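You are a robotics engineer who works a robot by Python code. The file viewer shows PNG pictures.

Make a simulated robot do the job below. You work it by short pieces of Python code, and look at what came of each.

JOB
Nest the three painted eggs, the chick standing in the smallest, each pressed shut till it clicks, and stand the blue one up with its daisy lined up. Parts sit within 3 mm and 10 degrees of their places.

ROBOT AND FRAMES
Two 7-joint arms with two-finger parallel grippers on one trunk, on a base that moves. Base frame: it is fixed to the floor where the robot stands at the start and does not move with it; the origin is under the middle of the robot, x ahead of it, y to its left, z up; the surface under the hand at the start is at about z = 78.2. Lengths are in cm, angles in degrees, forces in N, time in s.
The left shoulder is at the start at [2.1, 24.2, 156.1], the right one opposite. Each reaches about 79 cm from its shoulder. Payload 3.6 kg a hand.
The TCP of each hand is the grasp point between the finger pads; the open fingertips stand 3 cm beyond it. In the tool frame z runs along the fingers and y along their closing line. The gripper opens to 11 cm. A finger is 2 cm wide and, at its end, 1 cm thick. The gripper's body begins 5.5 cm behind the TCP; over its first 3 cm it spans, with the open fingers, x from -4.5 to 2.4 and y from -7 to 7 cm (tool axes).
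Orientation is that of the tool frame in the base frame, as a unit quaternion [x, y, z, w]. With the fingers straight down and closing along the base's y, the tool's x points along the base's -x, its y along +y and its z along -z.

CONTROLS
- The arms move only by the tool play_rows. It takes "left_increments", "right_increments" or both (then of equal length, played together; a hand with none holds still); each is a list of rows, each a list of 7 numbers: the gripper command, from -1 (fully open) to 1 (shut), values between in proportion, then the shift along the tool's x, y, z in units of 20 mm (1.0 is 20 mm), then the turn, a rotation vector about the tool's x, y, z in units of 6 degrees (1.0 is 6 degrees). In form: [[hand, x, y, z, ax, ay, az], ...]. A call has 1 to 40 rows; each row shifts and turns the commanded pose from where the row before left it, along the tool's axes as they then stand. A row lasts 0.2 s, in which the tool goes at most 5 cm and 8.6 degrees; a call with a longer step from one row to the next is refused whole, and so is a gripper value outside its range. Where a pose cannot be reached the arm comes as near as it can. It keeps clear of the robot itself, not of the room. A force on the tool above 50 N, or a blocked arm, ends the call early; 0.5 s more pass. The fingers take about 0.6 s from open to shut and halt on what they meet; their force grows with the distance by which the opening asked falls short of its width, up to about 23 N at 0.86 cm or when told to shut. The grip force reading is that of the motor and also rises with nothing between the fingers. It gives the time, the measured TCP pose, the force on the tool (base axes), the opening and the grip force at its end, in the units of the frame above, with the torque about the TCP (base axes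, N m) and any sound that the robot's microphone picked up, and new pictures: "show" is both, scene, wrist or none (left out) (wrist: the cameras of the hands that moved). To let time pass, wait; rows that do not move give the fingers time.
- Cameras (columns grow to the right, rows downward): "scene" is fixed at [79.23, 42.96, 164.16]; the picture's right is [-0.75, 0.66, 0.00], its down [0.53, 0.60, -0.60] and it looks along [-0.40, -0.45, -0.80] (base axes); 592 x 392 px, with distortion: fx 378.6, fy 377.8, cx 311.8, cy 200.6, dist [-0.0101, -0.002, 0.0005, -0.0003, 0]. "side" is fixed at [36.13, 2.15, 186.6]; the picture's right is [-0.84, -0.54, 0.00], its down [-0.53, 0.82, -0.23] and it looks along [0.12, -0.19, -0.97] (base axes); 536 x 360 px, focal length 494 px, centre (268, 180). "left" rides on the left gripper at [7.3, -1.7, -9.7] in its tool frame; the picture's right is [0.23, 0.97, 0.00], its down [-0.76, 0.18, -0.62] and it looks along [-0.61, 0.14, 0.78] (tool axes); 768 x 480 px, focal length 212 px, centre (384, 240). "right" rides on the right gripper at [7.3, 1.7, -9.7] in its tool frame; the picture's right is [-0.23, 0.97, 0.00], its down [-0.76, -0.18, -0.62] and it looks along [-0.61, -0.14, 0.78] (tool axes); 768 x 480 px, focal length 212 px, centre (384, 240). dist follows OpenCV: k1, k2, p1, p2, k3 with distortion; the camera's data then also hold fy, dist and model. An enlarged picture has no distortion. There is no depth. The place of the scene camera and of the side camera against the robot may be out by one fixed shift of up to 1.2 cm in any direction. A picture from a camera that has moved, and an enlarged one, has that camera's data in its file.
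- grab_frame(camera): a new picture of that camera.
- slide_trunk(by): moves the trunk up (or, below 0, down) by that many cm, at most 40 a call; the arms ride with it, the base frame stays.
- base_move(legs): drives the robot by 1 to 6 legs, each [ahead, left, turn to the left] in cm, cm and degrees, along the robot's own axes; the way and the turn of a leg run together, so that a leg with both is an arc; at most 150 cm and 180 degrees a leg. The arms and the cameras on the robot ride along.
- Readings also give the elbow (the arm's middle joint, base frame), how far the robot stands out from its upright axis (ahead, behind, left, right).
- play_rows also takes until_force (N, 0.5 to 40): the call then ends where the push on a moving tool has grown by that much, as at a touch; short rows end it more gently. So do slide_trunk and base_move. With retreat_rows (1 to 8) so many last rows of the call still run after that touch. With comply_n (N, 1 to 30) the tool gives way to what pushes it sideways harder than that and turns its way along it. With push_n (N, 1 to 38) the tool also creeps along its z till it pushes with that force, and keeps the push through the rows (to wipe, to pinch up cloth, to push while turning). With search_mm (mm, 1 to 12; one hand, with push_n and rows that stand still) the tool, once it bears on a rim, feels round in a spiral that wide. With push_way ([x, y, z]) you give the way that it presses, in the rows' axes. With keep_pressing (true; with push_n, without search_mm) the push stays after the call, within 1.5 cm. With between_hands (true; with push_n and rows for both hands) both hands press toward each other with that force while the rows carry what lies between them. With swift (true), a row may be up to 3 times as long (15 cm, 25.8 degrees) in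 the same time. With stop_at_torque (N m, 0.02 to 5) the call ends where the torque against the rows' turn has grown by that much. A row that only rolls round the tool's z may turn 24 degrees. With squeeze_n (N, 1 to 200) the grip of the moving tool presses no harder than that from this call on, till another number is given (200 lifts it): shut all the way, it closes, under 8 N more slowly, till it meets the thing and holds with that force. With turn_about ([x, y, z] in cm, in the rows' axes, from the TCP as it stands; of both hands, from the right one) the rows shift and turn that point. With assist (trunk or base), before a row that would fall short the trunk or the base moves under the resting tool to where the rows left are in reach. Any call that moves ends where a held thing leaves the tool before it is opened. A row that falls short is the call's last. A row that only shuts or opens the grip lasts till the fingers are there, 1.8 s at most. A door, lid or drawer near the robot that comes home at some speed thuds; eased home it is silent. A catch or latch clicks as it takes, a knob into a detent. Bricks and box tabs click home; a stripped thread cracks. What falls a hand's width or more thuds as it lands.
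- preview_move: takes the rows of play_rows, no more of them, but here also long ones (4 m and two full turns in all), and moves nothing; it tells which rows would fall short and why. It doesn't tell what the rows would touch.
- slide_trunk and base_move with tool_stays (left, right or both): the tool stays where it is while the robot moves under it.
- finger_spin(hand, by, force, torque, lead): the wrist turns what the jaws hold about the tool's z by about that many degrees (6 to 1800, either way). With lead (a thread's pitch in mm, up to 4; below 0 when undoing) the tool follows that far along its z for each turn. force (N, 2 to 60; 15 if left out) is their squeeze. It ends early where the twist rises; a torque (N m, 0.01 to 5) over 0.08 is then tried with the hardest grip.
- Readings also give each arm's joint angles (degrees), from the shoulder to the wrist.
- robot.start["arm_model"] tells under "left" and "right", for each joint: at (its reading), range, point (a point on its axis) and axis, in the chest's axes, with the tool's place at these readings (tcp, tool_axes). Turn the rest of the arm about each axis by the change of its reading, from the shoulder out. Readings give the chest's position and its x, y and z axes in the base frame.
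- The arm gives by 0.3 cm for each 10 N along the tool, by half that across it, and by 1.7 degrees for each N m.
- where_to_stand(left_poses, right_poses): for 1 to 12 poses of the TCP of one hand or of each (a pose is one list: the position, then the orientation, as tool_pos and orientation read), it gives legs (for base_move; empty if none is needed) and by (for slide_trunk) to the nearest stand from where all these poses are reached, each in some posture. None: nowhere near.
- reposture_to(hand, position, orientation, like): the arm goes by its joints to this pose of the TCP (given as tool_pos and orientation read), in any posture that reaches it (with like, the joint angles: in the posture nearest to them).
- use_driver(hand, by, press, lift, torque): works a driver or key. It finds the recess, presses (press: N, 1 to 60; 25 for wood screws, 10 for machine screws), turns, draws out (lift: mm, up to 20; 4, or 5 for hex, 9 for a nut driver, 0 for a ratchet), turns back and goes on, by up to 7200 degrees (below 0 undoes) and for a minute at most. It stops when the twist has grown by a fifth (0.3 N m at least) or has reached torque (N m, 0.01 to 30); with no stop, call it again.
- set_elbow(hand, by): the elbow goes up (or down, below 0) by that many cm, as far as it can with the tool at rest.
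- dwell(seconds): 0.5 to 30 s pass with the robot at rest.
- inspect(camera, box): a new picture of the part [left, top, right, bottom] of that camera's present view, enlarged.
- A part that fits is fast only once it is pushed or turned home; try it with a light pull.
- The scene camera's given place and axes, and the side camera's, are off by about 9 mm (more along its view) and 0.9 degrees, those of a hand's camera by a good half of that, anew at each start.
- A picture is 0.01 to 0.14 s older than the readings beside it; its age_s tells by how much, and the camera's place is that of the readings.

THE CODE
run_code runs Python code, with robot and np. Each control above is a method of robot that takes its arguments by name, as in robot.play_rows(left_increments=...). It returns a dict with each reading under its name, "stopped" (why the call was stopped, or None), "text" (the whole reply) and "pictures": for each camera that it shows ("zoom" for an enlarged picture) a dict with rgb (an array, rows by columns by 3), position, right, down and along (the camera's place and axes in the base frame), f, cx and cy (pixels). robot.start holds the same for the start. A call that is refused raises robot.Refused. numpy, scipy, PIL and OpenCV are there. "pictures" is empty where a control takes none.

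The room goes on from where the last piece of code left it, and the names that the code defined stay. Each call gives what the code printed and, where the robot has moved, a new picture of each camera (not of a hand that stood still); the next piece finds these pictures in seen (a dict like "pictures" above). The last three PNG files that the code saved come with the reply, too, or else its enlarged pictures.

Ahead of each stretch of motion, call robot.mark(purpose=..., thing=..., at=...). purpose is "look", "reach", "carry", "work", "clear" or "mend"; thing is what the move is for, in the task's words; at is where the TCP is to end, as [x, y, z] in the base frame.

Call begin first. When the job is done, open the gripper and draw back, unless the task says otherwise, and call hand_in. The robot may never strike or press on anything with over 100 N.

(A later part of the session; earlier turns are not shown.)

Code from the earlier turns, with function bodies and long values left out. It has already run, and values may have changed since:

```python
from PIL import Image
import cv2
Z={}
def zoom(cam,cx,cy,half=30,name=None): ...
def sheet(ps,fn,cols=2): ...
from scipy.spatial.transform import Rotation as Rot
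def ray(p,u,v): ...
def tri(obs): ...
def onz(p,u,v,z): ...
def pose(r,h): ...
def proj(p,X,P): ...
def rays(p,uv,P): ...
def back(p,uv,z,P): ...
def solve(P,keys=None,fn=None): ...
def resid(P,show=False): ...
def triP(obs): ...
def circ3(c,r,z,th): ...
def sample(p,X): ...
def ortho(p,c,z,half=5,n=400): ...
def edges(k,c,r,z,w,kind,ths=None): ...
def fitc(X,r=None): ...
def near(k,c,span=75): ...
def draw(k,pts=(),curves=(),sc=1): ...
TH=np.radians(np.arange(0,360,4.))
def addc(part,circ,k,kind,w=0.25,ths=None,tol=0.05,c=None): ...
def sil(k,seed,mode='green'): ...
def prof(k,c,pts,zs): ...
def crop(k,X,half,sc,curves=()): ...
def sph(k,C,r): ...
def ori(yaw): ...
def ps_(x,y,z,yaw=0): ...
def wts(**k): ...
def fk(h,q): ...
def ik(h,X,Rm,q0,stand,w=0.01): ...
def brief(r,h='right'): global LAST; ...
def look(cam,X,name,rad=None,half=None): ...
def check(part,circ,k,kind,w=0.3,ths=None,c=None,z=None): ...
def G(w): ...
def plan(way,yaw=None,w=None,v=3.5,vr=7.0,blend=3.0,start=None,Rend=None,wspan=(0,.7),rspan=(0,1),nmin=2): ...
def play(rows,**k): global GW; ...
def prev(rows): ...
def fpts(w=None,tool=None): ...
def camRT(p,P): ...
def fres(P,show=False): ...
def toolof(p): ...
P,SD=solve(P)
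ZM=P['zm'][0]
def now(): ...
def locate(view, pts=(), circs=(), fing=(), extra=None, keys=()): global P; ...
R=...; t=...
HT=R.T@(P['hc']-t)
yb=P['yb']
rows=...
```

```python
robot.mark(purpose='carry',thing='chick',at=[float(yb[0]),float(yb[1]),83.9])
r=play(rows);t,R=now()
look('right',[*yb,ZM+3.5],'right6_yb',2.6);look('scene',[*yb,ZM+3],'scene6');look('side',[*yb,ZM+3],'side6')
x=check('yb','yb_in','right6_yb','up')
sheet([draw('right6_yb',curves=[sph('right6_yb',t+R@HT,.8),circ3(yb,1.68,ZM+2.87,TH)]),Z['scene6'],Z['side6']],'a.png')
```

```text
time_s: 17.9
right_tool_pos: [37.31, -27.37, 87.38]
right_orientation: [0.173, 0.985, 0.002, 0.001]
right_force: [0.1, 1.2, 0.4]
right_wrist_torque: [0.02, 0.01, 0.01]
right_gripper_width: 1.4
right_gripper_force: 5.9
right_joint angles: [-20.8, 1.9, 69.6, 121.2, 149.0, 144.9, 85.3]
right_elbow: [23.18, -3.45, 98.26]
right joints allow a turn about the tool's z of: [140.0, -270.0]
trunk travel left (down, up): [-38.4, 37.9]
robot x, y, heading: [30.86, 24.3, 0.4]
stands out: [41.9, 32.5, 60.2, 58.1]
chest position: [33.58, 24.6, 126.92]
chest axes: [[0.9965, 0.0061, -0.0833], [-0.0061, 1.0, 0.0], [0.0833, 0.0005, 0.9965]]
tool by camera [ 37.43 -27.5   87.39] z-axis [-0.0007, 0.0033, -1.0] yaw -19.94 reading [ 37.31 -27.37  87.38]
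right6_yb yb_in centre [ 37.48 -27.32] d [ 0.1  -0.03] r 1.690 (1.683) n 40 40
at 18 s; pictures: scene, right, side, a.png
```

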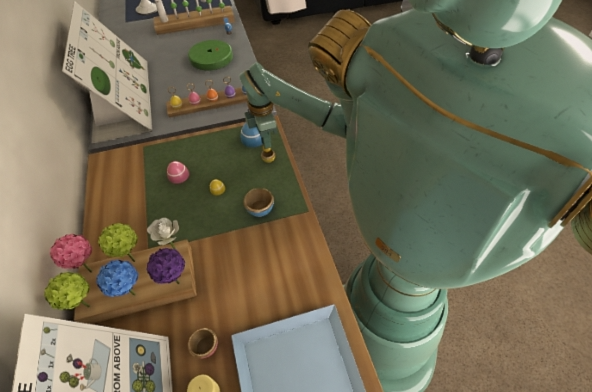

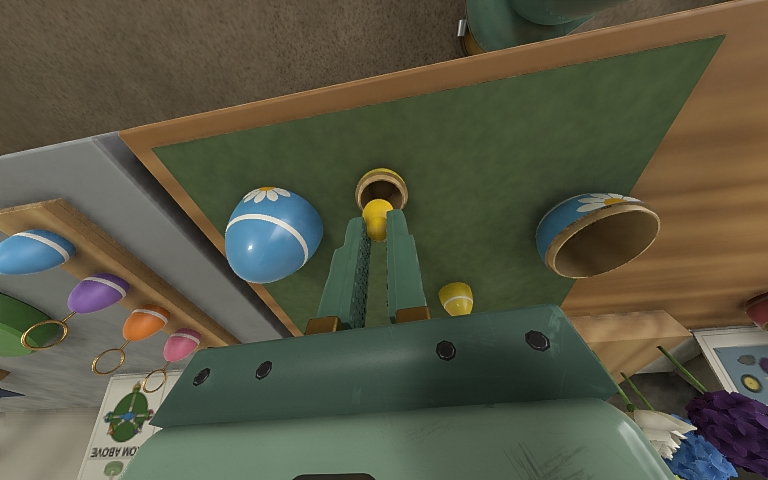

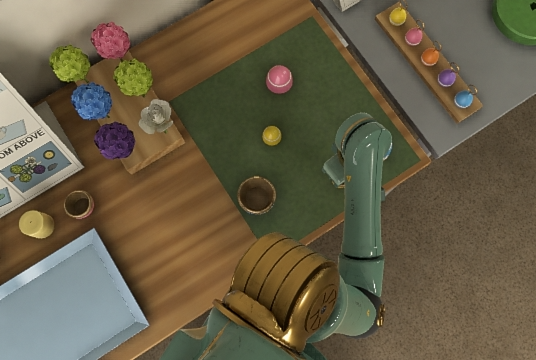

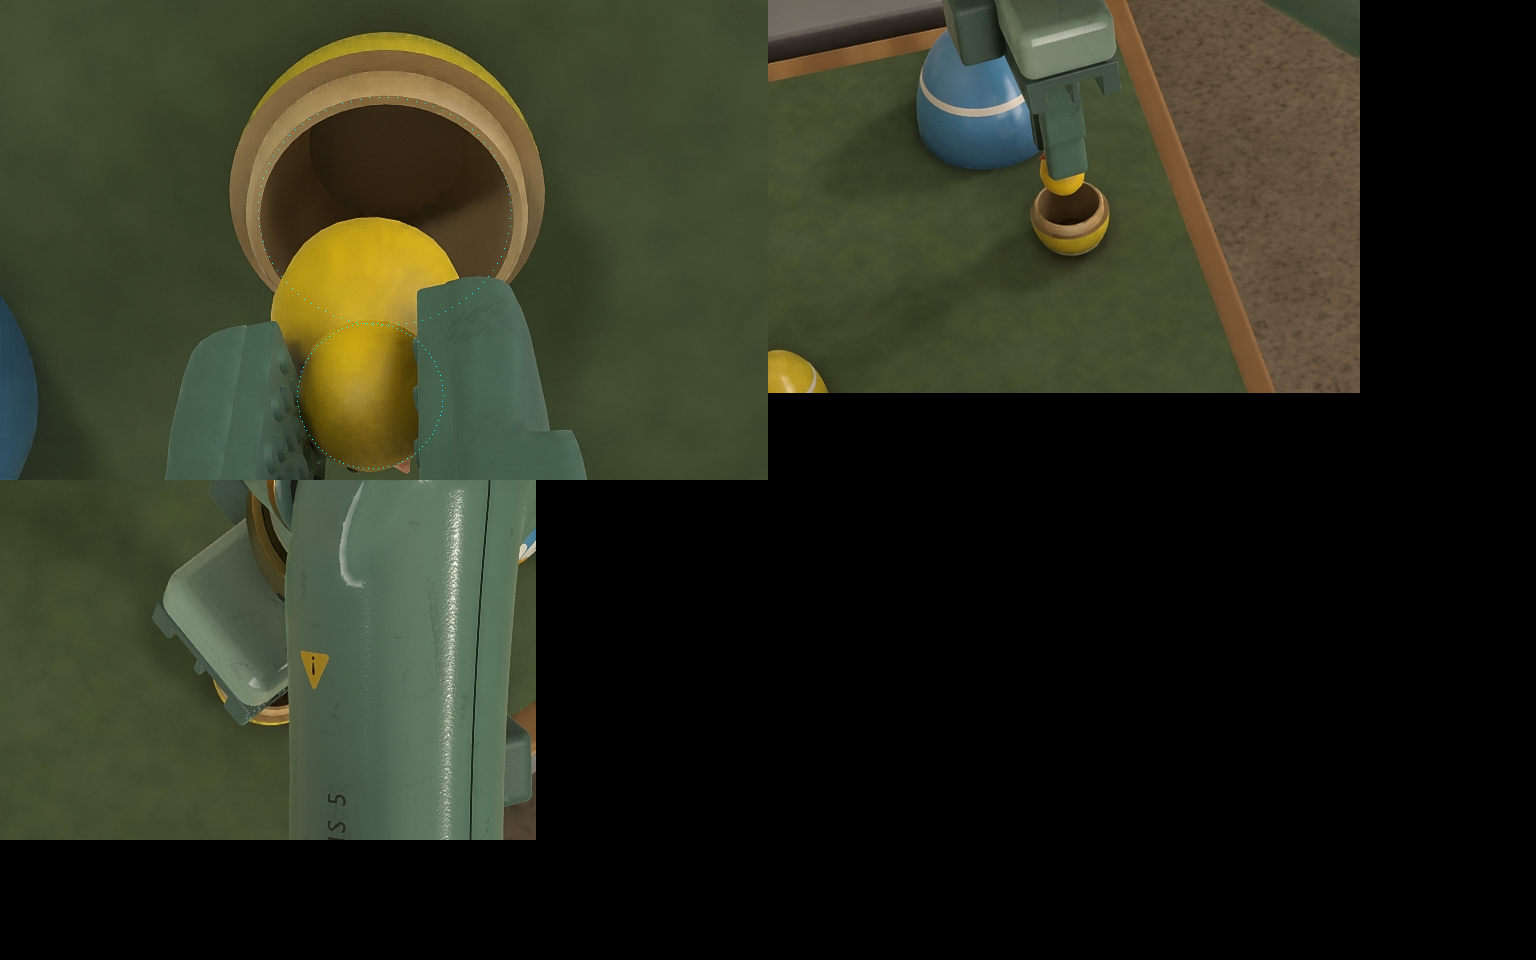

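```python
def cobs(part,circ,k,kind,w=0.3,ths=None,c=None,z=None,tol=.04):
    r,z0=P[circ];c=P[part] if c is None else c;z=z0+ZM if z is None else z
    X=edges(k,c,r,z,w,kind,ths);x,e=fitc(X,r)
    X=edges(k,x[:2],r,z,.14 if kind!='white' else w,kind,ths);x,e=fitc(X);X=X[abs(e)<tol]
    print('  ',k,circ,'d',x[:2]-c,'r %.3f (%.3f)'%(x[2],r),'n',len(X),len(e))
    return (np.array(c),r,z,k,proj(Z[k],X,P))
def known(view,parts):
    out=[]
    for n in parts:
        k=view+'_'+n
        if n[1]=='b':
            if k not in Z: look('right',[*P[n],ZM+P[n+'_in'][1]-.7],k,P[n+'_in'][0]+.8)
            out.append(cobs(n,n+'_in',k,'up'))
        else:
            if k not in Z: look('right',[*P[n],ZM+P[n+'_band'][1]*.6],k,P[n+'_base'][0]+.5)
            out+=[cobs(n,n+'_band',k,'white',.5,near(k,P[n],60)),cobs(n,n+'_base',k,'green',.35,near(k,P[n],55))]
    return out
cs=known('right6',['yb','bb','bt','yt'])
t,R=locate('right6',circs=cs)
ims=[]
for n in('m1','m2'):
    k='right6_'+n;look('right',P[n],k);Z[k]['view']='v_right6';ims.append(draw(k,pts=proj(Z[k],P[n],P)))
sheet(ims+[Z['right6_bb'],Z['right6_bt']],'a.png')
def unwrap(k,c,zs,rf,a0=100,a1=220,Rm=None,o=None):
    th=np.radians(np.arange(a0,a1,0.1))
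    X=circ3([0,0],rf(zs)[:,None],zs[:,None],th[None])
    X=X+np.array(c) if Rm is None else X@Rm.T+np.array(c)
    im=np.nan_to_num(sample(Z[k],X)).astype(np.uint8).copy();return im
def ticks(im,a0=100,a1=220):
    im=im.copy()
    for a in range(a0,a1,10):
        x=(a-a0)*10;cv2.line(im,(x,0),(x,12),(255,0,0),1);cv2.putText(im,str(a),(x+2,24),0,.45,(255,0,0),1)
    return im
rtop=lambda z:4.11*np.sqrt(1-(np.clip(z,0,9)/6.72)**2)
rbot=lambda z:4.11*np.sqrt(1-(np.clip(z,-9,0)/5.3)**2)
U=np.vstack([unwrap('right6_bt',[*P['bt'],ZM],np.arange(2.8,-.1,-.008),rtop),unwrap('right6_bb',[*P['bb'],ZM+4.07],np.arange(.1,-2.8,-.008),rbot),unwrap('left_bb',[*P['bb'],ZM+4.07],np.arange(.1,-2.8,-.008),rbot)])
Image.fromarray(ticks(U)).save('b.png')
```

```text
right6_yb yb_in d [ 0.1  -0.03] r 1.690 (1.683) n 40 40
   right6_bb bb_in d [ 0.15 -0.03] r 3.635 (3.633) n 48 53
   right6_bt bt_band d [ 0.1  -0.08] r 3.418 (3.389) n 19 27
   right6_bt bt_base d [ 0.08 -0.14] r 4.179 (4.107) n 21 21
   right6_yt yt_band d [ 0.08 -0.07] r 1.768 (1.782) n 30 31
   right6_yt yt_base d [ 0.13 -0.07] r 2.172 (2.167) n 28 28
located [ 37.33 -27.46  87.35] z-axis [0.0002, 0.0032, -1.0] yaw -19.85 sd [0.02 0.03 0.02] chi2 9.3
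at 18 s; pictures: a.png, b.png
```

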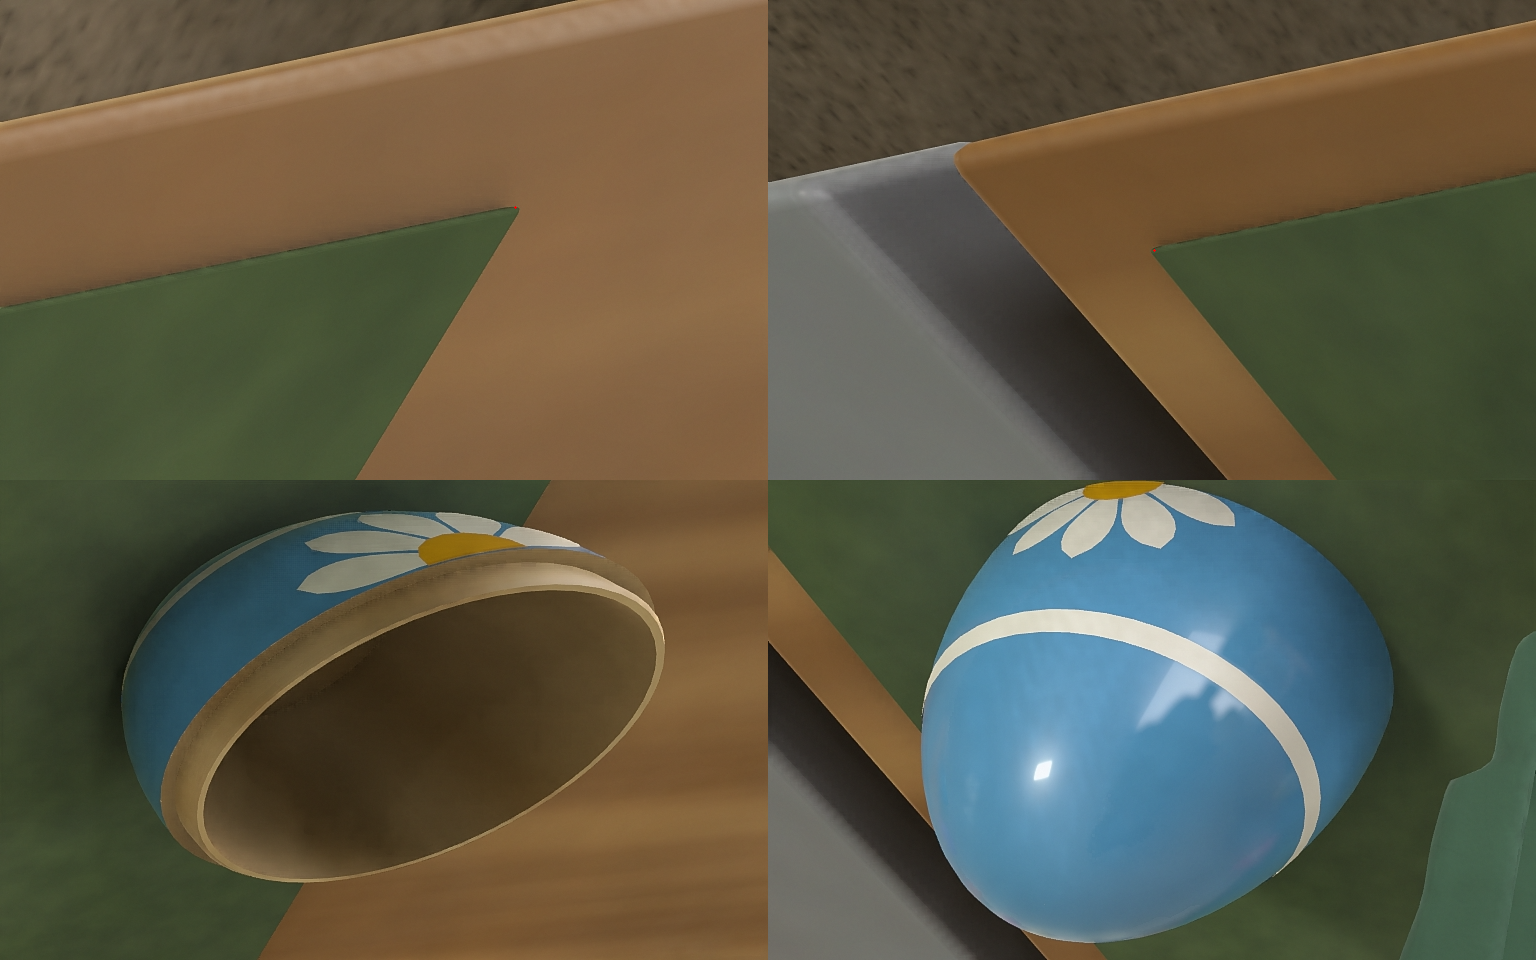

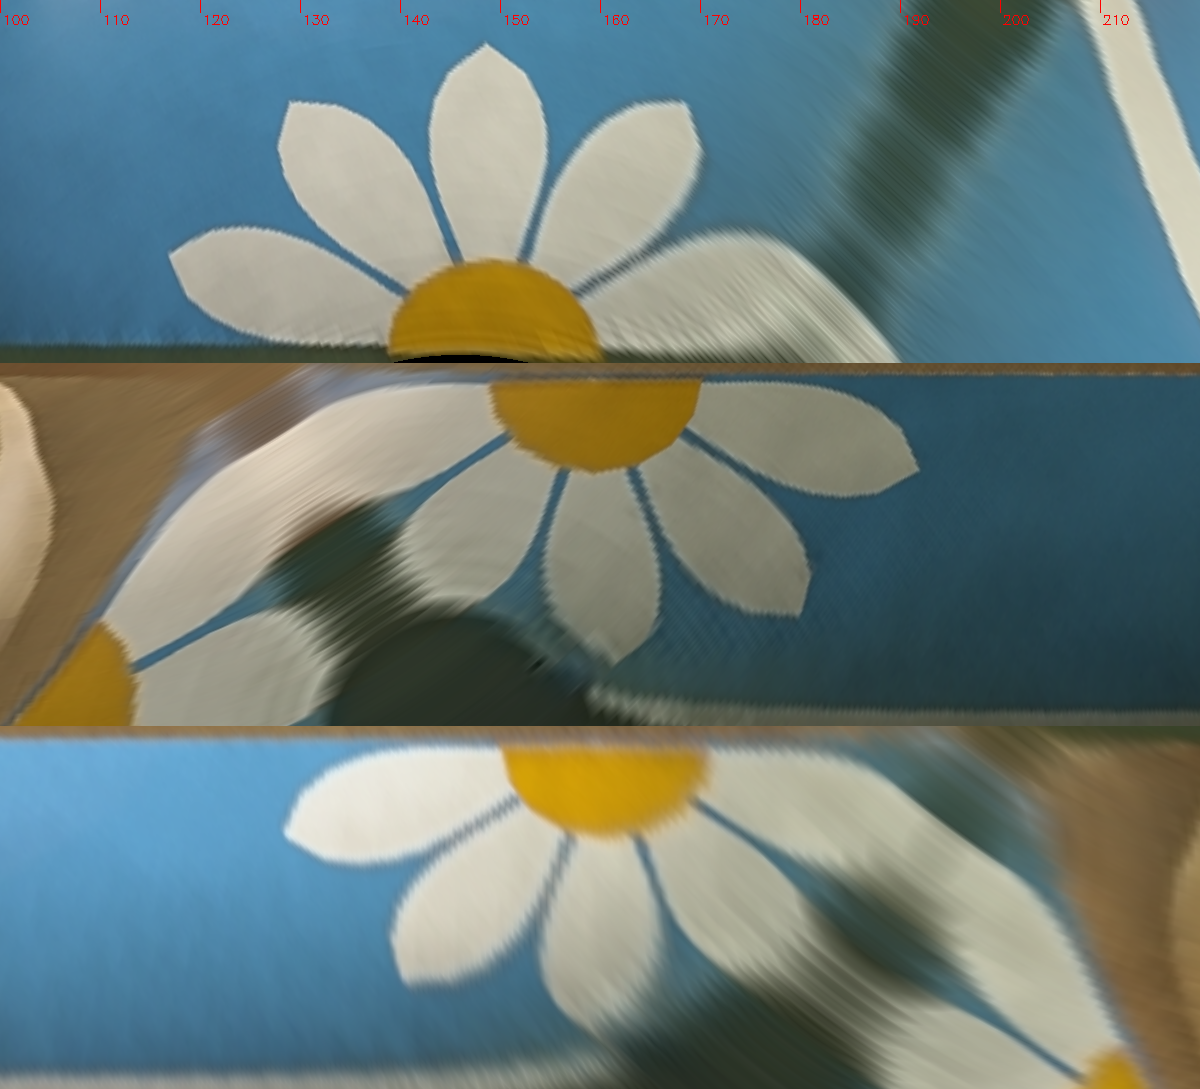

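```python
rows=plan([[*yb,86],[*yb,83.93]],yaw=-20,start=(t,R),v=0.8)
r=play(rows,until_force=3.5);now()
cs=known('right7',['bb','bt']);t,R=locate('right7',circs=cs)
look('right',[*yb,ZM+3],'right7_yb',2.4);Z['right7_yb']['view']='v_right7';look('scene',[*yb,ZM+3],'scene7')
sheet([draw('right7_yb',curves=[sph('right7_yb',t+R@HT,.8),circ3(yb,1.68,ZM+2.87,TH)]),Z['scene7']],'a.png')
print('head',t+R@HT)
```

```text
time_s: 19.9
right_tool_pos: [37.39, -27.05, 84.02]
right_orientation: [0.176, 0.984, -0.002, -0.002]
right_force: [-0.3, 0.2, -0.5]
right_wrist_torque: [-0.02, -0.01, 0.0]
right_gripper_width: 1.4
right_gripper_force: 5.5
right_joint angles: [-15.4, -2.2, 71.0, 116.9, 147.6, 136.4, 85.1]
right_elbow: [25.89, -1.08, 96.98]
right joints allow a turn about the tool's z of: [140.0, -270.0]
trunk travel left (down, up): [-38.4, 37.9]
robot x, y, heading: [30.87, 24.3, 0.4]
stands out: [41.8, 32.5, 60.3, 57.8]
chest position: [33.58, 24.6, 126.93]
chest axes: [[0.9965, 0.0061, -0.0832], [-0.0061, 1.0, -0.0001], [0.0832, 0.0006, 0.9965]]
tool by camera [ 37.52 -27.17  84.07] z-axis [-0.0032, -0.0034, -1.0] yaw -20.25 reading [ 37.39 -27.05  84.02]
   right7_bb bb_in d [0.38 0.14] r 3.682 (3.633) n 50 50
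   right7_bt bt_band d [ 0.25 -0.28] r 3.527 (3.389) n 13 23
   right7_bt bt_base d [ 0.18 -0.18] r 4.210 (4.107) n 27 27
located [ 37.37 -27.2   83.96] z-axis [-0.0032, -0.0038, -1.0] yaw -20.31 sd [0.02 0.04 0.03] chi2 12.9
head [ 37.36 -27.19  81.44]
at 20 s; pictures: scene, right, side, a.png
```

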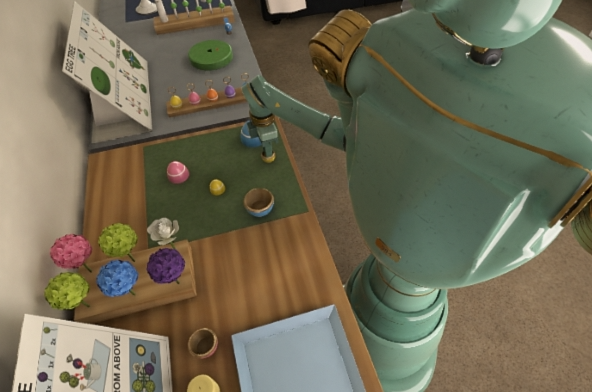

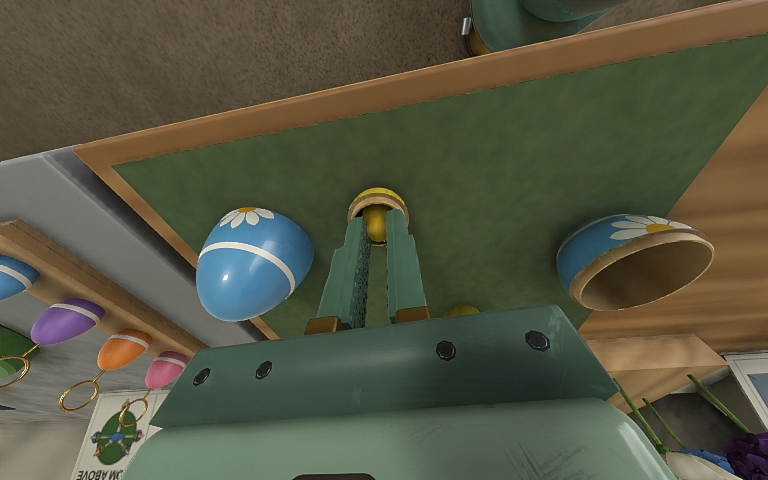

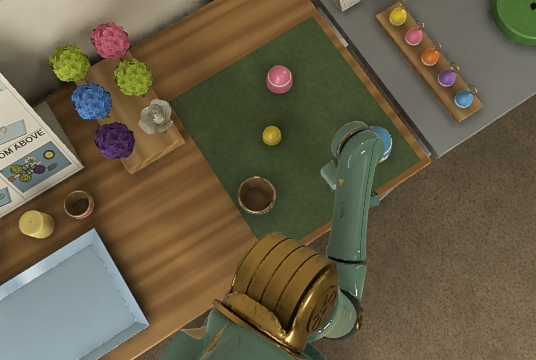

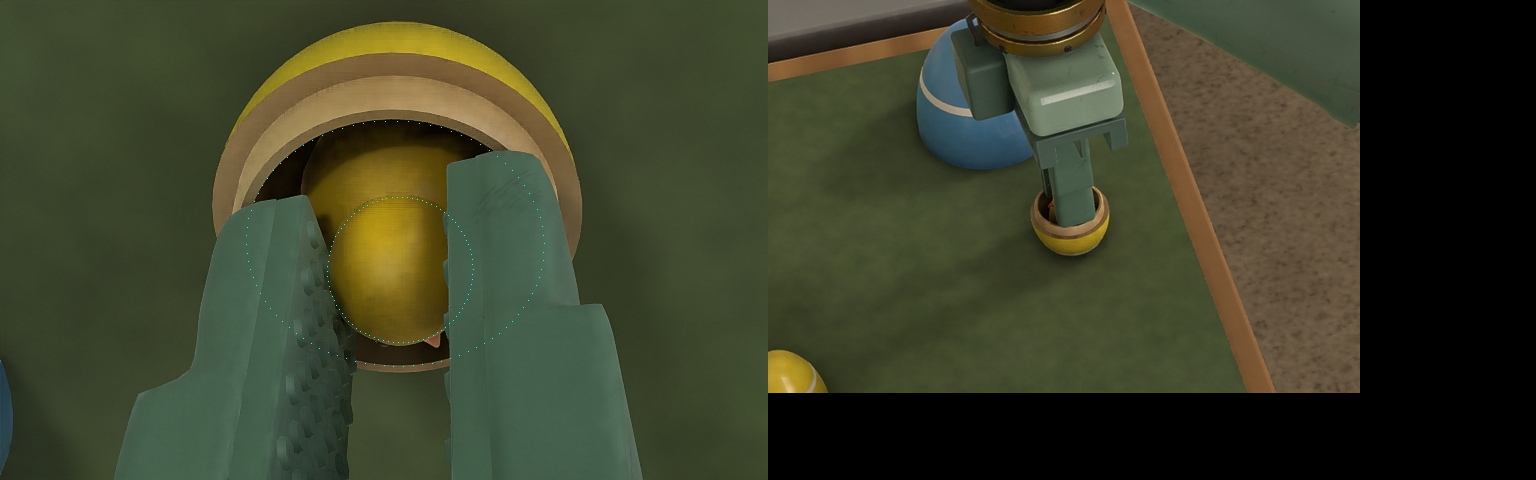

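```python
robot.mark(purpose='clear',thing='chick',at=[float(x) for x in t])
r=play([[G(2.1),0,0,0,0,0,0]]*2)
look('right',[*yb,ZM+3],'right8_yb',2.4);look('scene',[*yb,ZM+3],'scene8')
cs=known('right8',['bb','bt']);t,R=locate('right8',circs=cs)
sheet([draw('right8_yb',curves=[sph('right8_yb',np.array([*yb,81.15]),.8),circ3(yb,1.68,ZM+2.87,TH)]),Z['scene8']],'a.png')
```

```text
time_s: 20.6
right_tool_pos: [37.37, -27.01, 84.03]
right_orientation: [0.176, 0.984, -0.003, 0.002]
right_force: [-0.7, -0.3, 0.4]
right_mean force: [-0.14, -0.19, 1.04]
right_wrist_torque: [-0.02, 0.02, 0.01]
right_gripper_width: 2.12
right_gripper_force: 0.0
right_joint angles: [-15.2, -2.6, 71.5, 117.1, 147.8, 135.9, 85.0]
right_elbow: [25.97, -0.94, 97.0]
right joints allow a turn about the tool's z of: [140.0, -270.0]
trunk travel left (down, up): [-38.4, 37.9]
robot x, y, heading: [30.87, 24.3, 0.4]
stands out: [41.8, 32.5, 60.3, 57.7]
chest position: [33.58, 24.61, 126.93]
chest axes: [[0.9965, 0.0061, -0.0832], [-0.0061, 1.0, -0.0001], [0.0832, 0.0006, 0.9965]]
   right8_bb bb_in d [0.08 0.08] r 3.649 (3.633) n 52 53
   right8_bt bt_band d [ 0.08 -0.06] r 3.431 (3.389) n 14 23
   right8_bt bt_base d [ 0.05 -0.11] r 4.197 (4.107) n 27 27
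located [ 37.36 -27.16  83.96] z-axis [0.0019, -0.0082, -1.0] yaw -20.28 sd [0.02 0.04 0.02] chi2 8.7
at 21 s; pictures: scene, right, side, a.png
```

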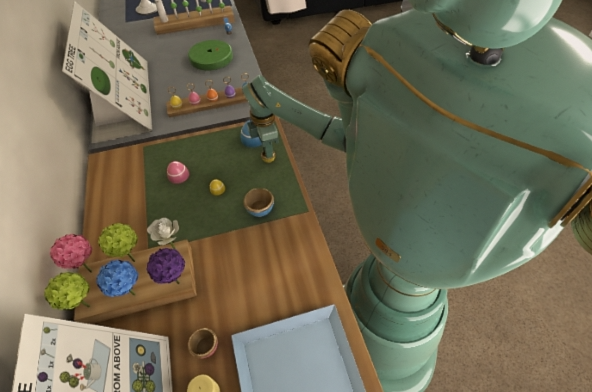

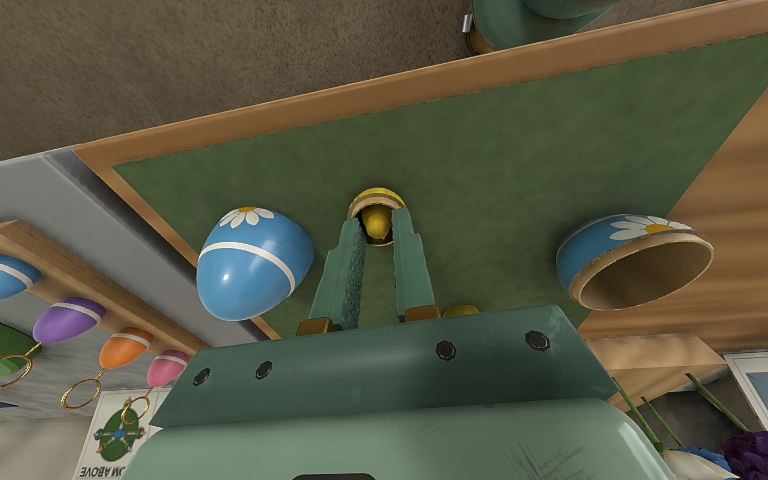

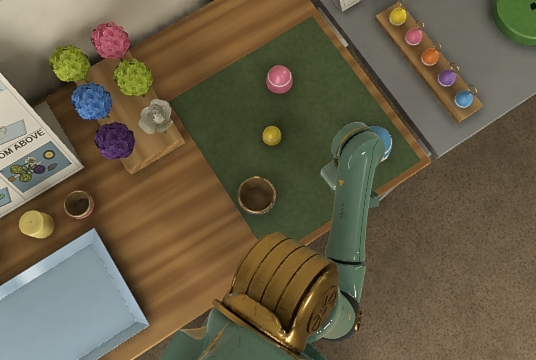

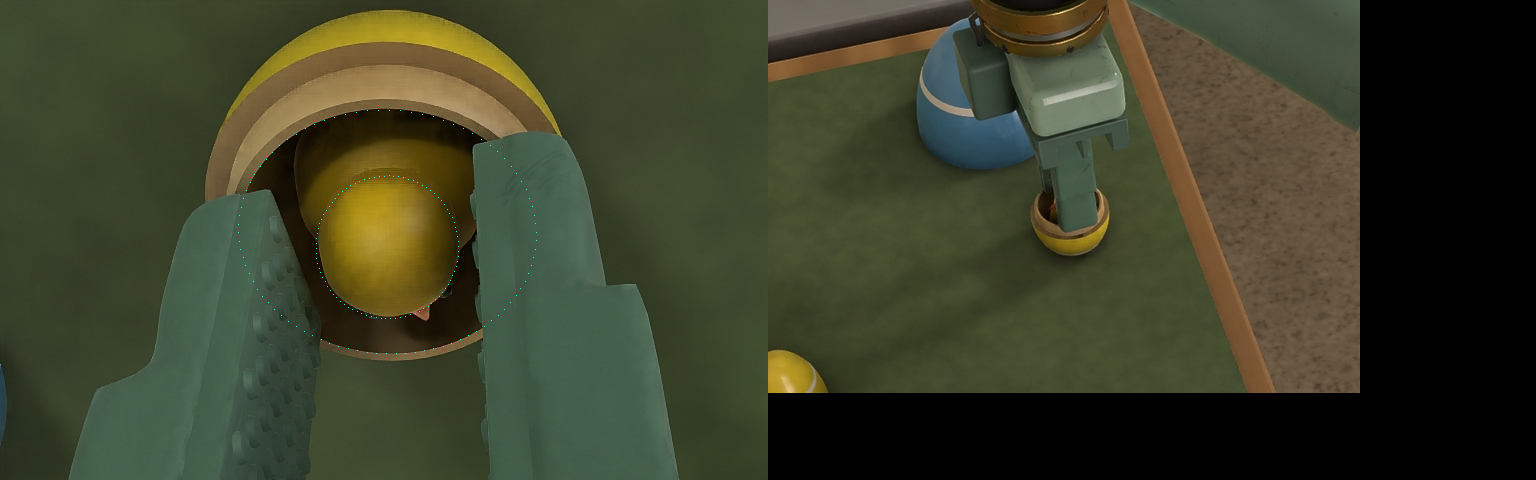

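```python
yt=P['yt'];tg=[float(yt[0]),float(yt[1]),82.0]
rows=plan([[t[0],t[1],87.5],[*yt,87.5],tg],yaw=-20,w=6.0,start=(t,R),v=3.2,blend=[2.5,3],wspan=(.15,1));prev(rows)
robot.mark(purpose='reach',thing='top of the yellow egg',at=tg)
r=play(rows);now()
look('right',[*yt,ZM+1.5],'right9_yt',2.6)
cs=known('right9',['yt','pt']);t,R=locate('right9',circs=cs)
look('scene',[*yb,ZM+3],'scene9');look('scene',[*yt,ZM+2],'scene9b')
print('yt in tool',R.T@(np.r_[yt,ZM]-t))
sheet([draw('right9_yt',curves=[circ3(yt,1.78,ZM+2.06,TH)]),Z['scene9'],Z['scene9b']],'a.png')
```

```text
12 every row is in reach
time_s: 23.5
right_tool_pos: [55.83, -27.73, 82.12]
right_orientation: [0.172, 0.985, 0.003, -0.002]
right_force: [-0.3, -0.3, -0.5]
right_wrist_torque: [0.02, 0.01, 0.0]
right_gripper_width: 5.99
right_gripper_force: 0.1
right_joint angles: [4.2, 8.0, 50.6, 99.6, 136.2, 133.9, 101.2]
right_elbow: [37.36, -6.31, 96.23]
right joints allow a turn about the tool's z of: [100.0, -300.0]
trunk travel left (down, up): [-38.4, 37.9]
robot x, y, heading: [30.87, 24.3, 0.4]
stands out: [41.8, 32.5, 60.2, 58.6]
chest position: [33.55, 24.59, 126.92]
chest axes: [[0.9965, 0.0062, -0.0829], [-0.0062, 1.0, 0.0], [0.0829, 0.0005, 0.9966]]
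tool by camera [ 55.8  -27.73  82.08] z-axis [-0.0036, 0.0075, -1.0] yaw -19.73 reading [ 55.83 -27.73  82.12]
   right9_yt yt_band d [0.02 0.05] r 1.789 (1.782) n 31 31
   right9_yt yt_base d [0.04 0.04] r 2.175 (2.167) n 18 18
   right9_pt pt_band d [ 0.4  -0.13] r 3.115 (2.568) n 5 11
   right9_pt pt_base d [0.03 0.05] r 3.094 (3.123) n 10 10
located [ 55.76 -27.75  82.16] z-axis [-0.0041, 0.0077, -1.0] yaw -19.36 sd [0.03 0.03 0.04] chi2 252.0
yt in tool [-0.06 -0.05  4.01]
at 23 s; pictures: scene, right, side, a.png
```

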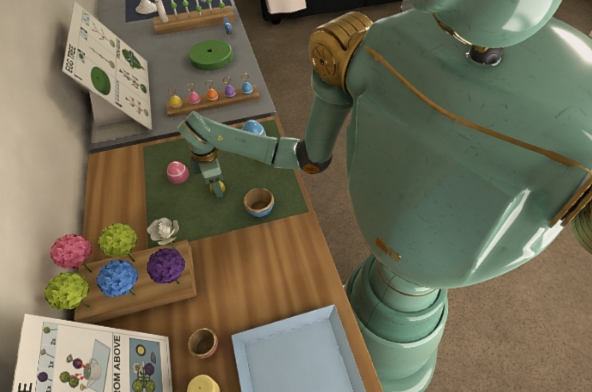

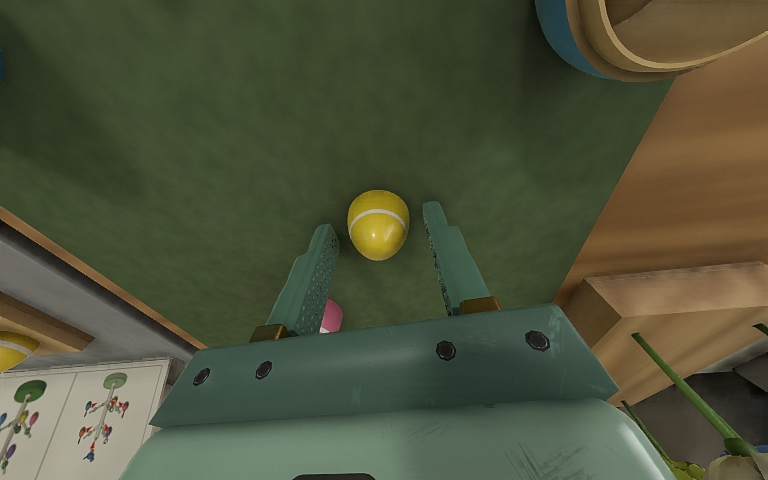

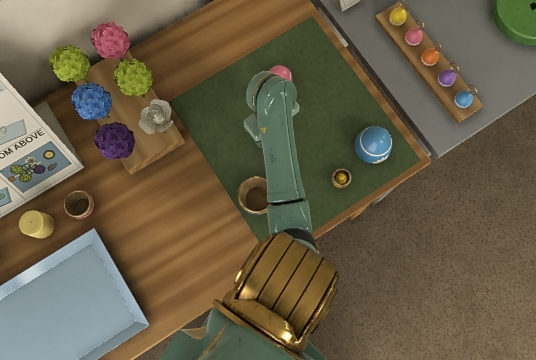

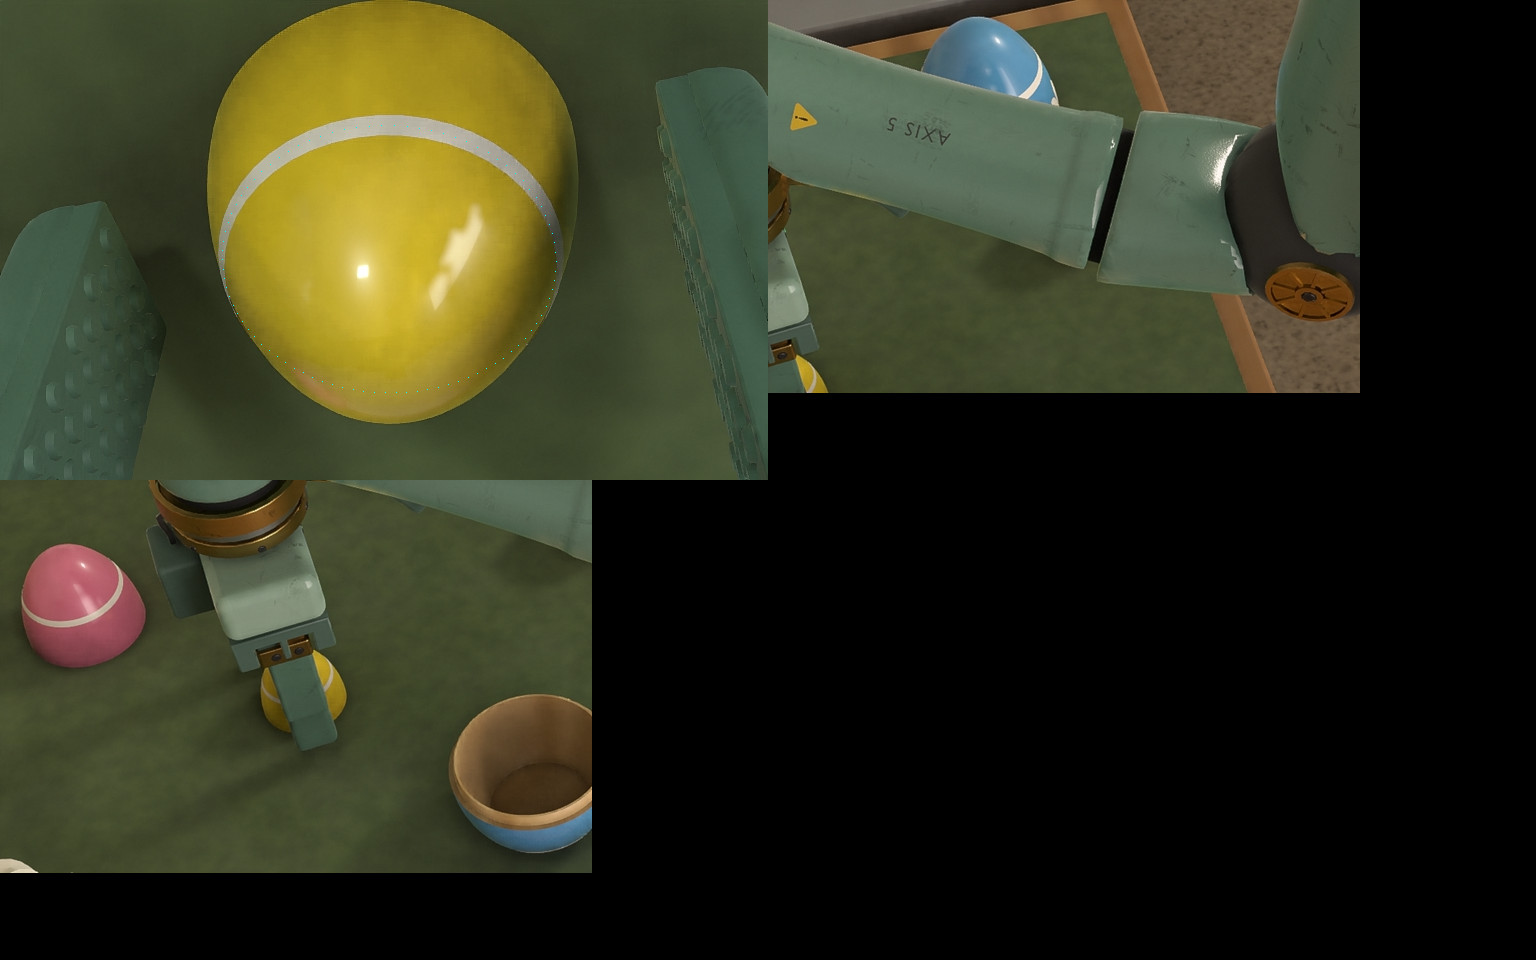

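```python
t,R=locate('right9',circs=cs[:2])
look('side',[*yb,ZM+3],'side9');check('yb','yb_in','side9','up')
a=crop('side9',[*yb,ZM+3],80,3,[sph('side9',np.array([*yb,81.15]),.8),circ3(yb,1.18,ZM+1.4,TH)])
r=play([[1,0,0,.05,0,0,0]]+[[1,0,0,0,0,0,0]]*4,squeeze_n=20);now()
look('right',[*yt,ZM+1.5],'right10_yt',2.9)
sheet([a,Z['right10_yt']],'a.png')
```

```text
located [ 55.77 -27.77  82.11] z-axis [-0.0036, 0.0072, -1.0] yaw -19.76 sd [0.04 0.04 0.07] chi2 1.3
side9 yb_in centre [ 37.38 -27.29] d [ 0.01 -0.01] r 1.681 (1.683) n 60 60
side9 origin 193 101 scale 3
time_s: 24.6
right_tool_pos: [55.76, -27.81, 82.02]
right_orientation: [0.172, 0.985, 0.003, -0.003]
right_force: [-1.1, -0.3, 0.9]
right_mean force: [-0.37, 0.34, 0.41]
right_wrist_torque: [0.01, 0.0, 0.01]
right_gripper_width: 4.01
right_gripper_force: 18.6
right_joint angles: [4.3, 7.8, 50.7, 99.4, 136.2, 133.5, 101.2]
right_elbow: [37.28, -6.48, 96.3]
right joints allow a turn about the tool's z of: [100.0, -300.0]
trunk travel left (down, up): [-38.4, 37.9]
robot x, y, heading: [30.87, 24.3, 0.4]
stands out: [41.9, 32.5, 60.2, 58.6]
chest position: [33.56, 24.6, 126.91]
chest axes: [[0.9965, 0.0061, -0.083], [-0.0062, 1.0, 0.0], [0.083, 0.0005, 0.9965]]
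tool by camera [ 55.78 -27.73  81.93] z-axis [-0.0025, 0.0069, -1.0] yaw -19.69 reading [ 55.76 -27.81  82.02]
at 25 s; pictures: scene, right, side, a.png
```

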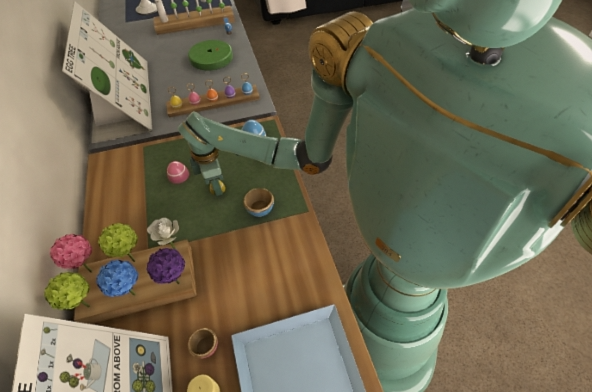

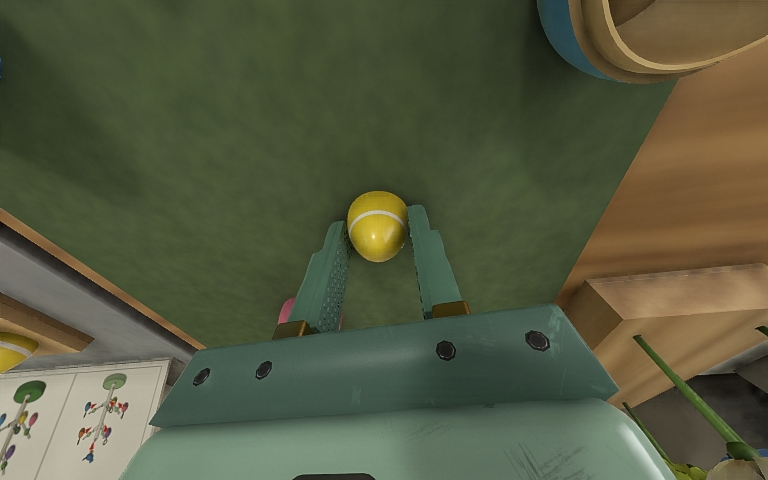

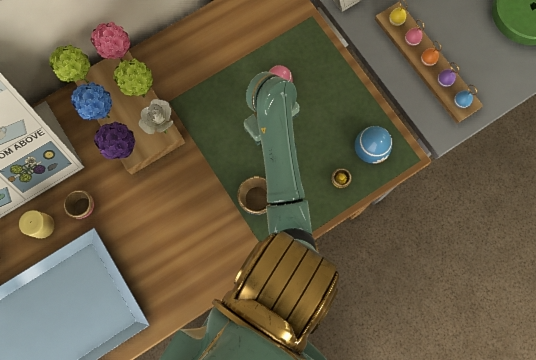

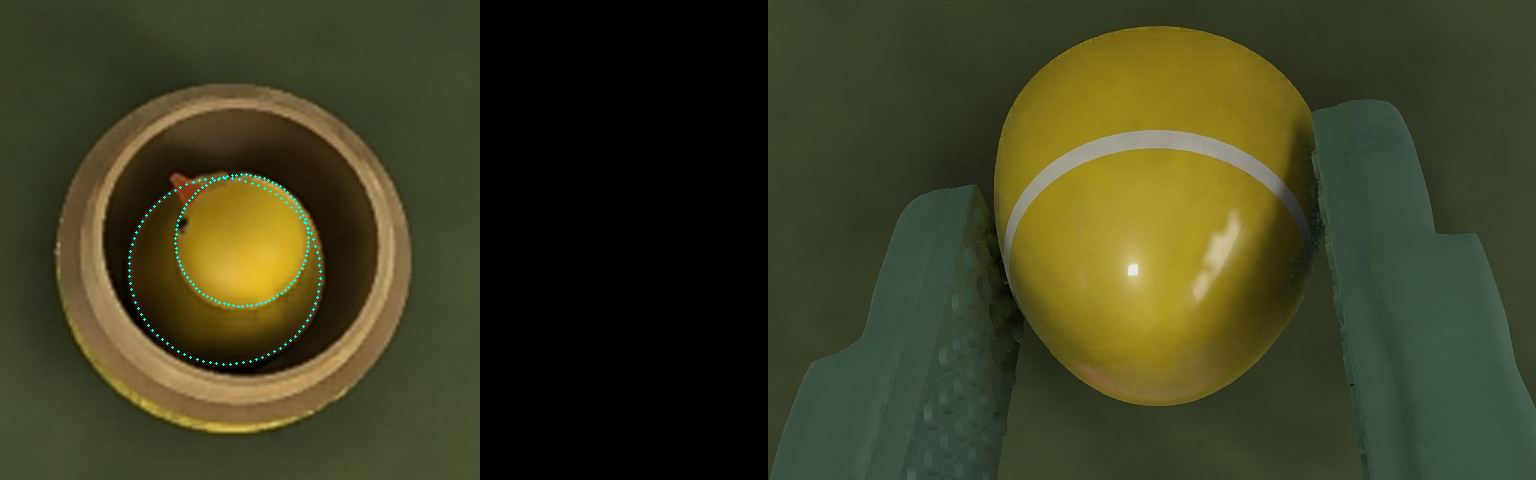

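```python
cs=known('right10',['yt']);t,R=locate('right10',circs=cs)
GT=R.T@(np.r_[yt,ZM]-t);GR=R.T;print('base in tool',GT)
tg=np.r_[yb,81.8]-R@GT
rows=plan([[t[0],t[1],88],[tg[0],tg[1],88],tg],Rend=Rot.from_matrix(R),start=(t,R),v=3.0,blend=[4,2]);prev(rows)
robot.mark(purpose='carry',thing='top of the yellow egg',at=[float(tg[0]),float(tg[1]),84.3])
r=play(rows);now()
cs=known('right11',['bb','bt']);t,R=locate('right11',circs=cs)
def show_held(view,n,b,rad,fn='a.png'):
    c=t+R@GT;k=view+'_h';look('right',c+[0,0,.3],k,rad);Z[k]['view']='v_'+view
    print('held base predicted',c,'bottom',P[b])
    cobs(n,n+'_band',k,'white',.5,near(k,c,70),c=c[:2],z=c[2]+P[n+'_band'][1])
    look('scene',c,'scene_h');
    Rm=R@GR
    cv=[circ3([0,0],P[n+'_band'][0],P[n+'_band'][1],TH)@Rm.T+c,circ3([0,0],P[n+'_base'][0],0,TH)@Rm.T+c,circ3(P[b],P[n+'_base'][0],ZM+SH[b],TH)]
    sheet([draw(k,curves=cv),draw('scene_h',curves=cv[:2])],fn)
SH={'yb':2.27,'pb':2.95,'bb':4.07}
show_held('right11','yt','yb',3.2)
```

```text
right10_yt yt_band d [-0.01  0.06] r 1.787 (1.782) n 28 31
   right10_yt yt_base d [-0.    0.05] r 2.164 (2.167) n 28 28
located [ 55.76 -27.77  81.99] z-axis [-0.0036, 0.007, -1.0] yaw -19.73 sd [0.04 0.04 0.07] chi2 1.6
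base in tool [-0.05 -0.03  3.84]
12 every row is in reach
time_s: 27.4
right_tool_pos: [37.33, -27.28, 85.41]
right_orientation: [0.171, 0.985, 0.003, -0.003]
right_force: [-1.2, 0.9, -1.1]
right_wrist_torque: [-0.01, -0.02, 0.02]
right_gripper_width: 4.02
right_gripper_force: 17.5
right_joint angles: [-17.6, -0.4, 70.4, 118.5, 147.6, 140.8, 84.1]
right_elbow: [24.78, -2.16, 97.71]
right joints allow a turn about the tool's z of: [140.0, -270.0]
trunk travel left (down, up): [-38.4, 37.9]
robot x, y, heading: [30.87, 24.3, 0.3]
stands out: [41.8, 32.5, 60.2, 58.0]
chest position: [33.54, 24.6, 126.91]
chest axes: [[0.9965, 0.0061, -0.0829], [-0.0061, 1.0, 0.0], [0.0829, 0.0005, 0.9966]]
tool by camera [ 37.4  -27.31  85.43] z-axis [-0.0033, 0.0078, -1.0] yaw -19.67 reading [ 37.33 -27.28  85.41]
   right11_bb bb_in d [0.2  0.04] r 3.655 (3.633) n 50 54
   right11_bt bt_band d [ 0.16 -0.08] r 3.427 (3.389) n 15 22
   right11_bt bt_base d [ 0.14 -0.14] r 4.194 (4.107) n 27 27
located [ 37.28 -27.3   85.39] z-axis [-0.0037, 0.0073, -1.0] yaw -19.70 sd [0.03 0.04 0.03] chi2 6.4
held base predicted [ 37.3  -27.32  81.55] bottom [ 37.37 -27.28]
   right11_h yt_band d [ 0.02 -0.01] r 1.788 (1.782) n 28 36
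at 27 s; pictures: scene, right, side, a.png
```

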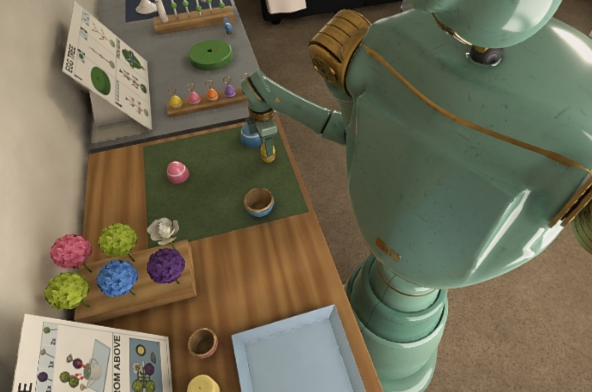

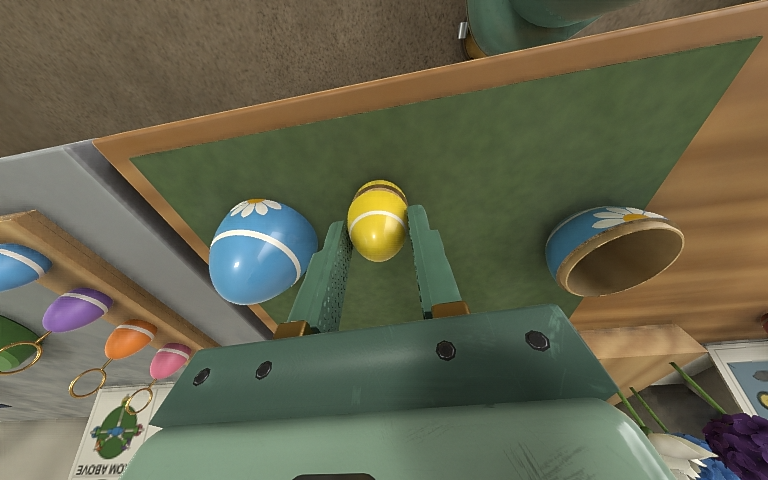

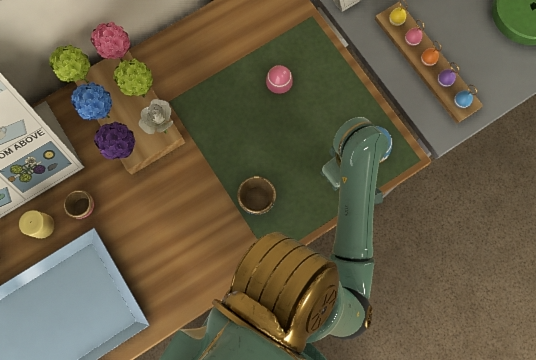

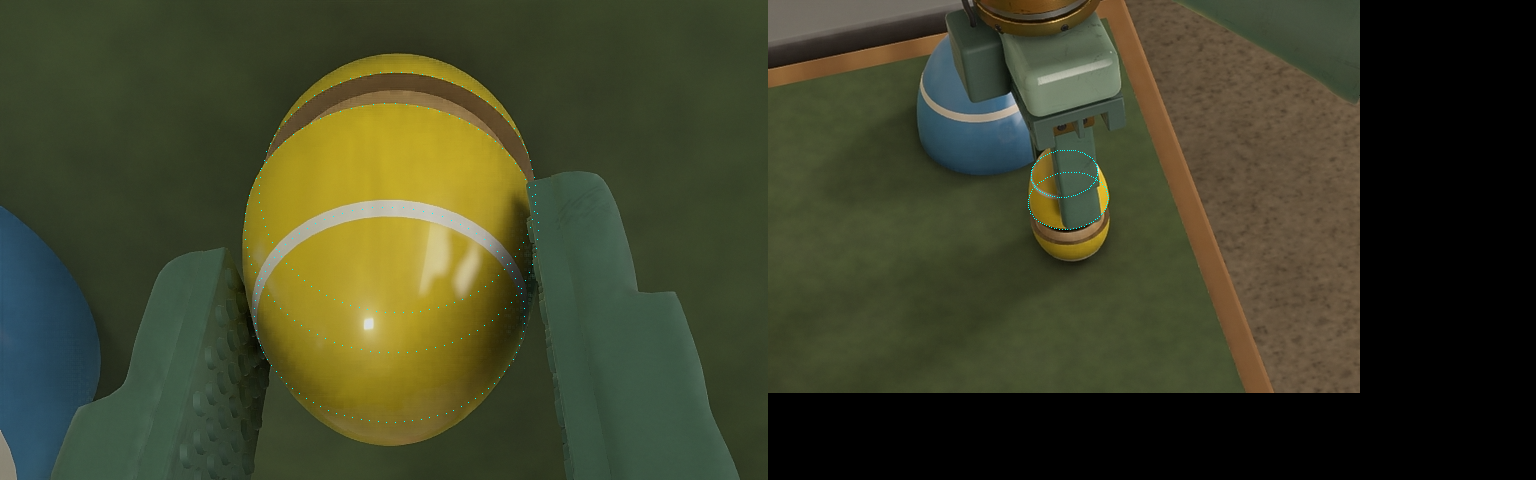

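```python
tg=np.r_[yb,80.25]-R@GT
rows=plan([[tg[0],tg[1],t[2]-.4],tg],Rend=Rot.from_matrix(R),start=(t,R),v=0.3,blend=.2)
r=play(rows,until_force=5);now()
cs=known('right12',['bb','bt']);t,R=locate('right12',circs=cs);show_held('right12','yt','yb',3.2)
```

```text
time_s: 29.3
right_tool_pos: [37.37, -27.14, 84.18]
right_orientation: [0.172, 0.985, 0.003, -0.002]
right_force: [-0.9, -0.6, 1.0]
right_wrist_torque: [0.0, -0.01, 0.03]
right_gripper_width: 4.02
right_gripper_force: 18.0
right_joint angles: [-15.7, -1.8, 71.0, 117.0, 147.3, 137.8, 83.9]
right_elbow: [25.52, -1.39, 97.52]
right joints allow a turn about the tool's z of: [140.0, -270.0]
trunk travel left (down, up): [-38.4, 37.9]
robot x, y, heading: [30.87, 24.3, 0.4]
stands out: [41.9, 32.5, 60.2, 57.8]
chest position: [33.56, 24.6, 126.9]
chest axes: [[0.9965, 0.0061, -0.083], [-0.0062, 1.0, 0.0], [0.083, 0.0005, 0.9965]]
heard: snap
tool by camera [ 37.46 -27.21  84.26] z-axis [-0.0033, 0.0074, -1.0] yaw -19.76 reading [ 37.37 -27.14  84.18]
   right12_bb bb_in d [0.22 0.03] r 3.666 (3.633) n 51 54
   right12_bt bt_band d [ 0.09 -0.05] r 3.397 (3.389) n 12 21
   right12_bt bt_base d [ 0.08 -0.16] r 4.199 (4.107) n 27 27
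located [ 37.38 -27.18  84.21] z-axis [-0.0035, 0.0059, -1.0] yaw -19.73 sd [0.02 0.04 0.03] chi2 6.4
held base predicted [ 37.4  -27.21  80.37] bottom [ 37.37 -27.28]
   right12_h yt_band d [-0.03  0.03] r 1.783 (1.782) n 29 36
at 29 s; pictures: scene, right, side, a.png
```

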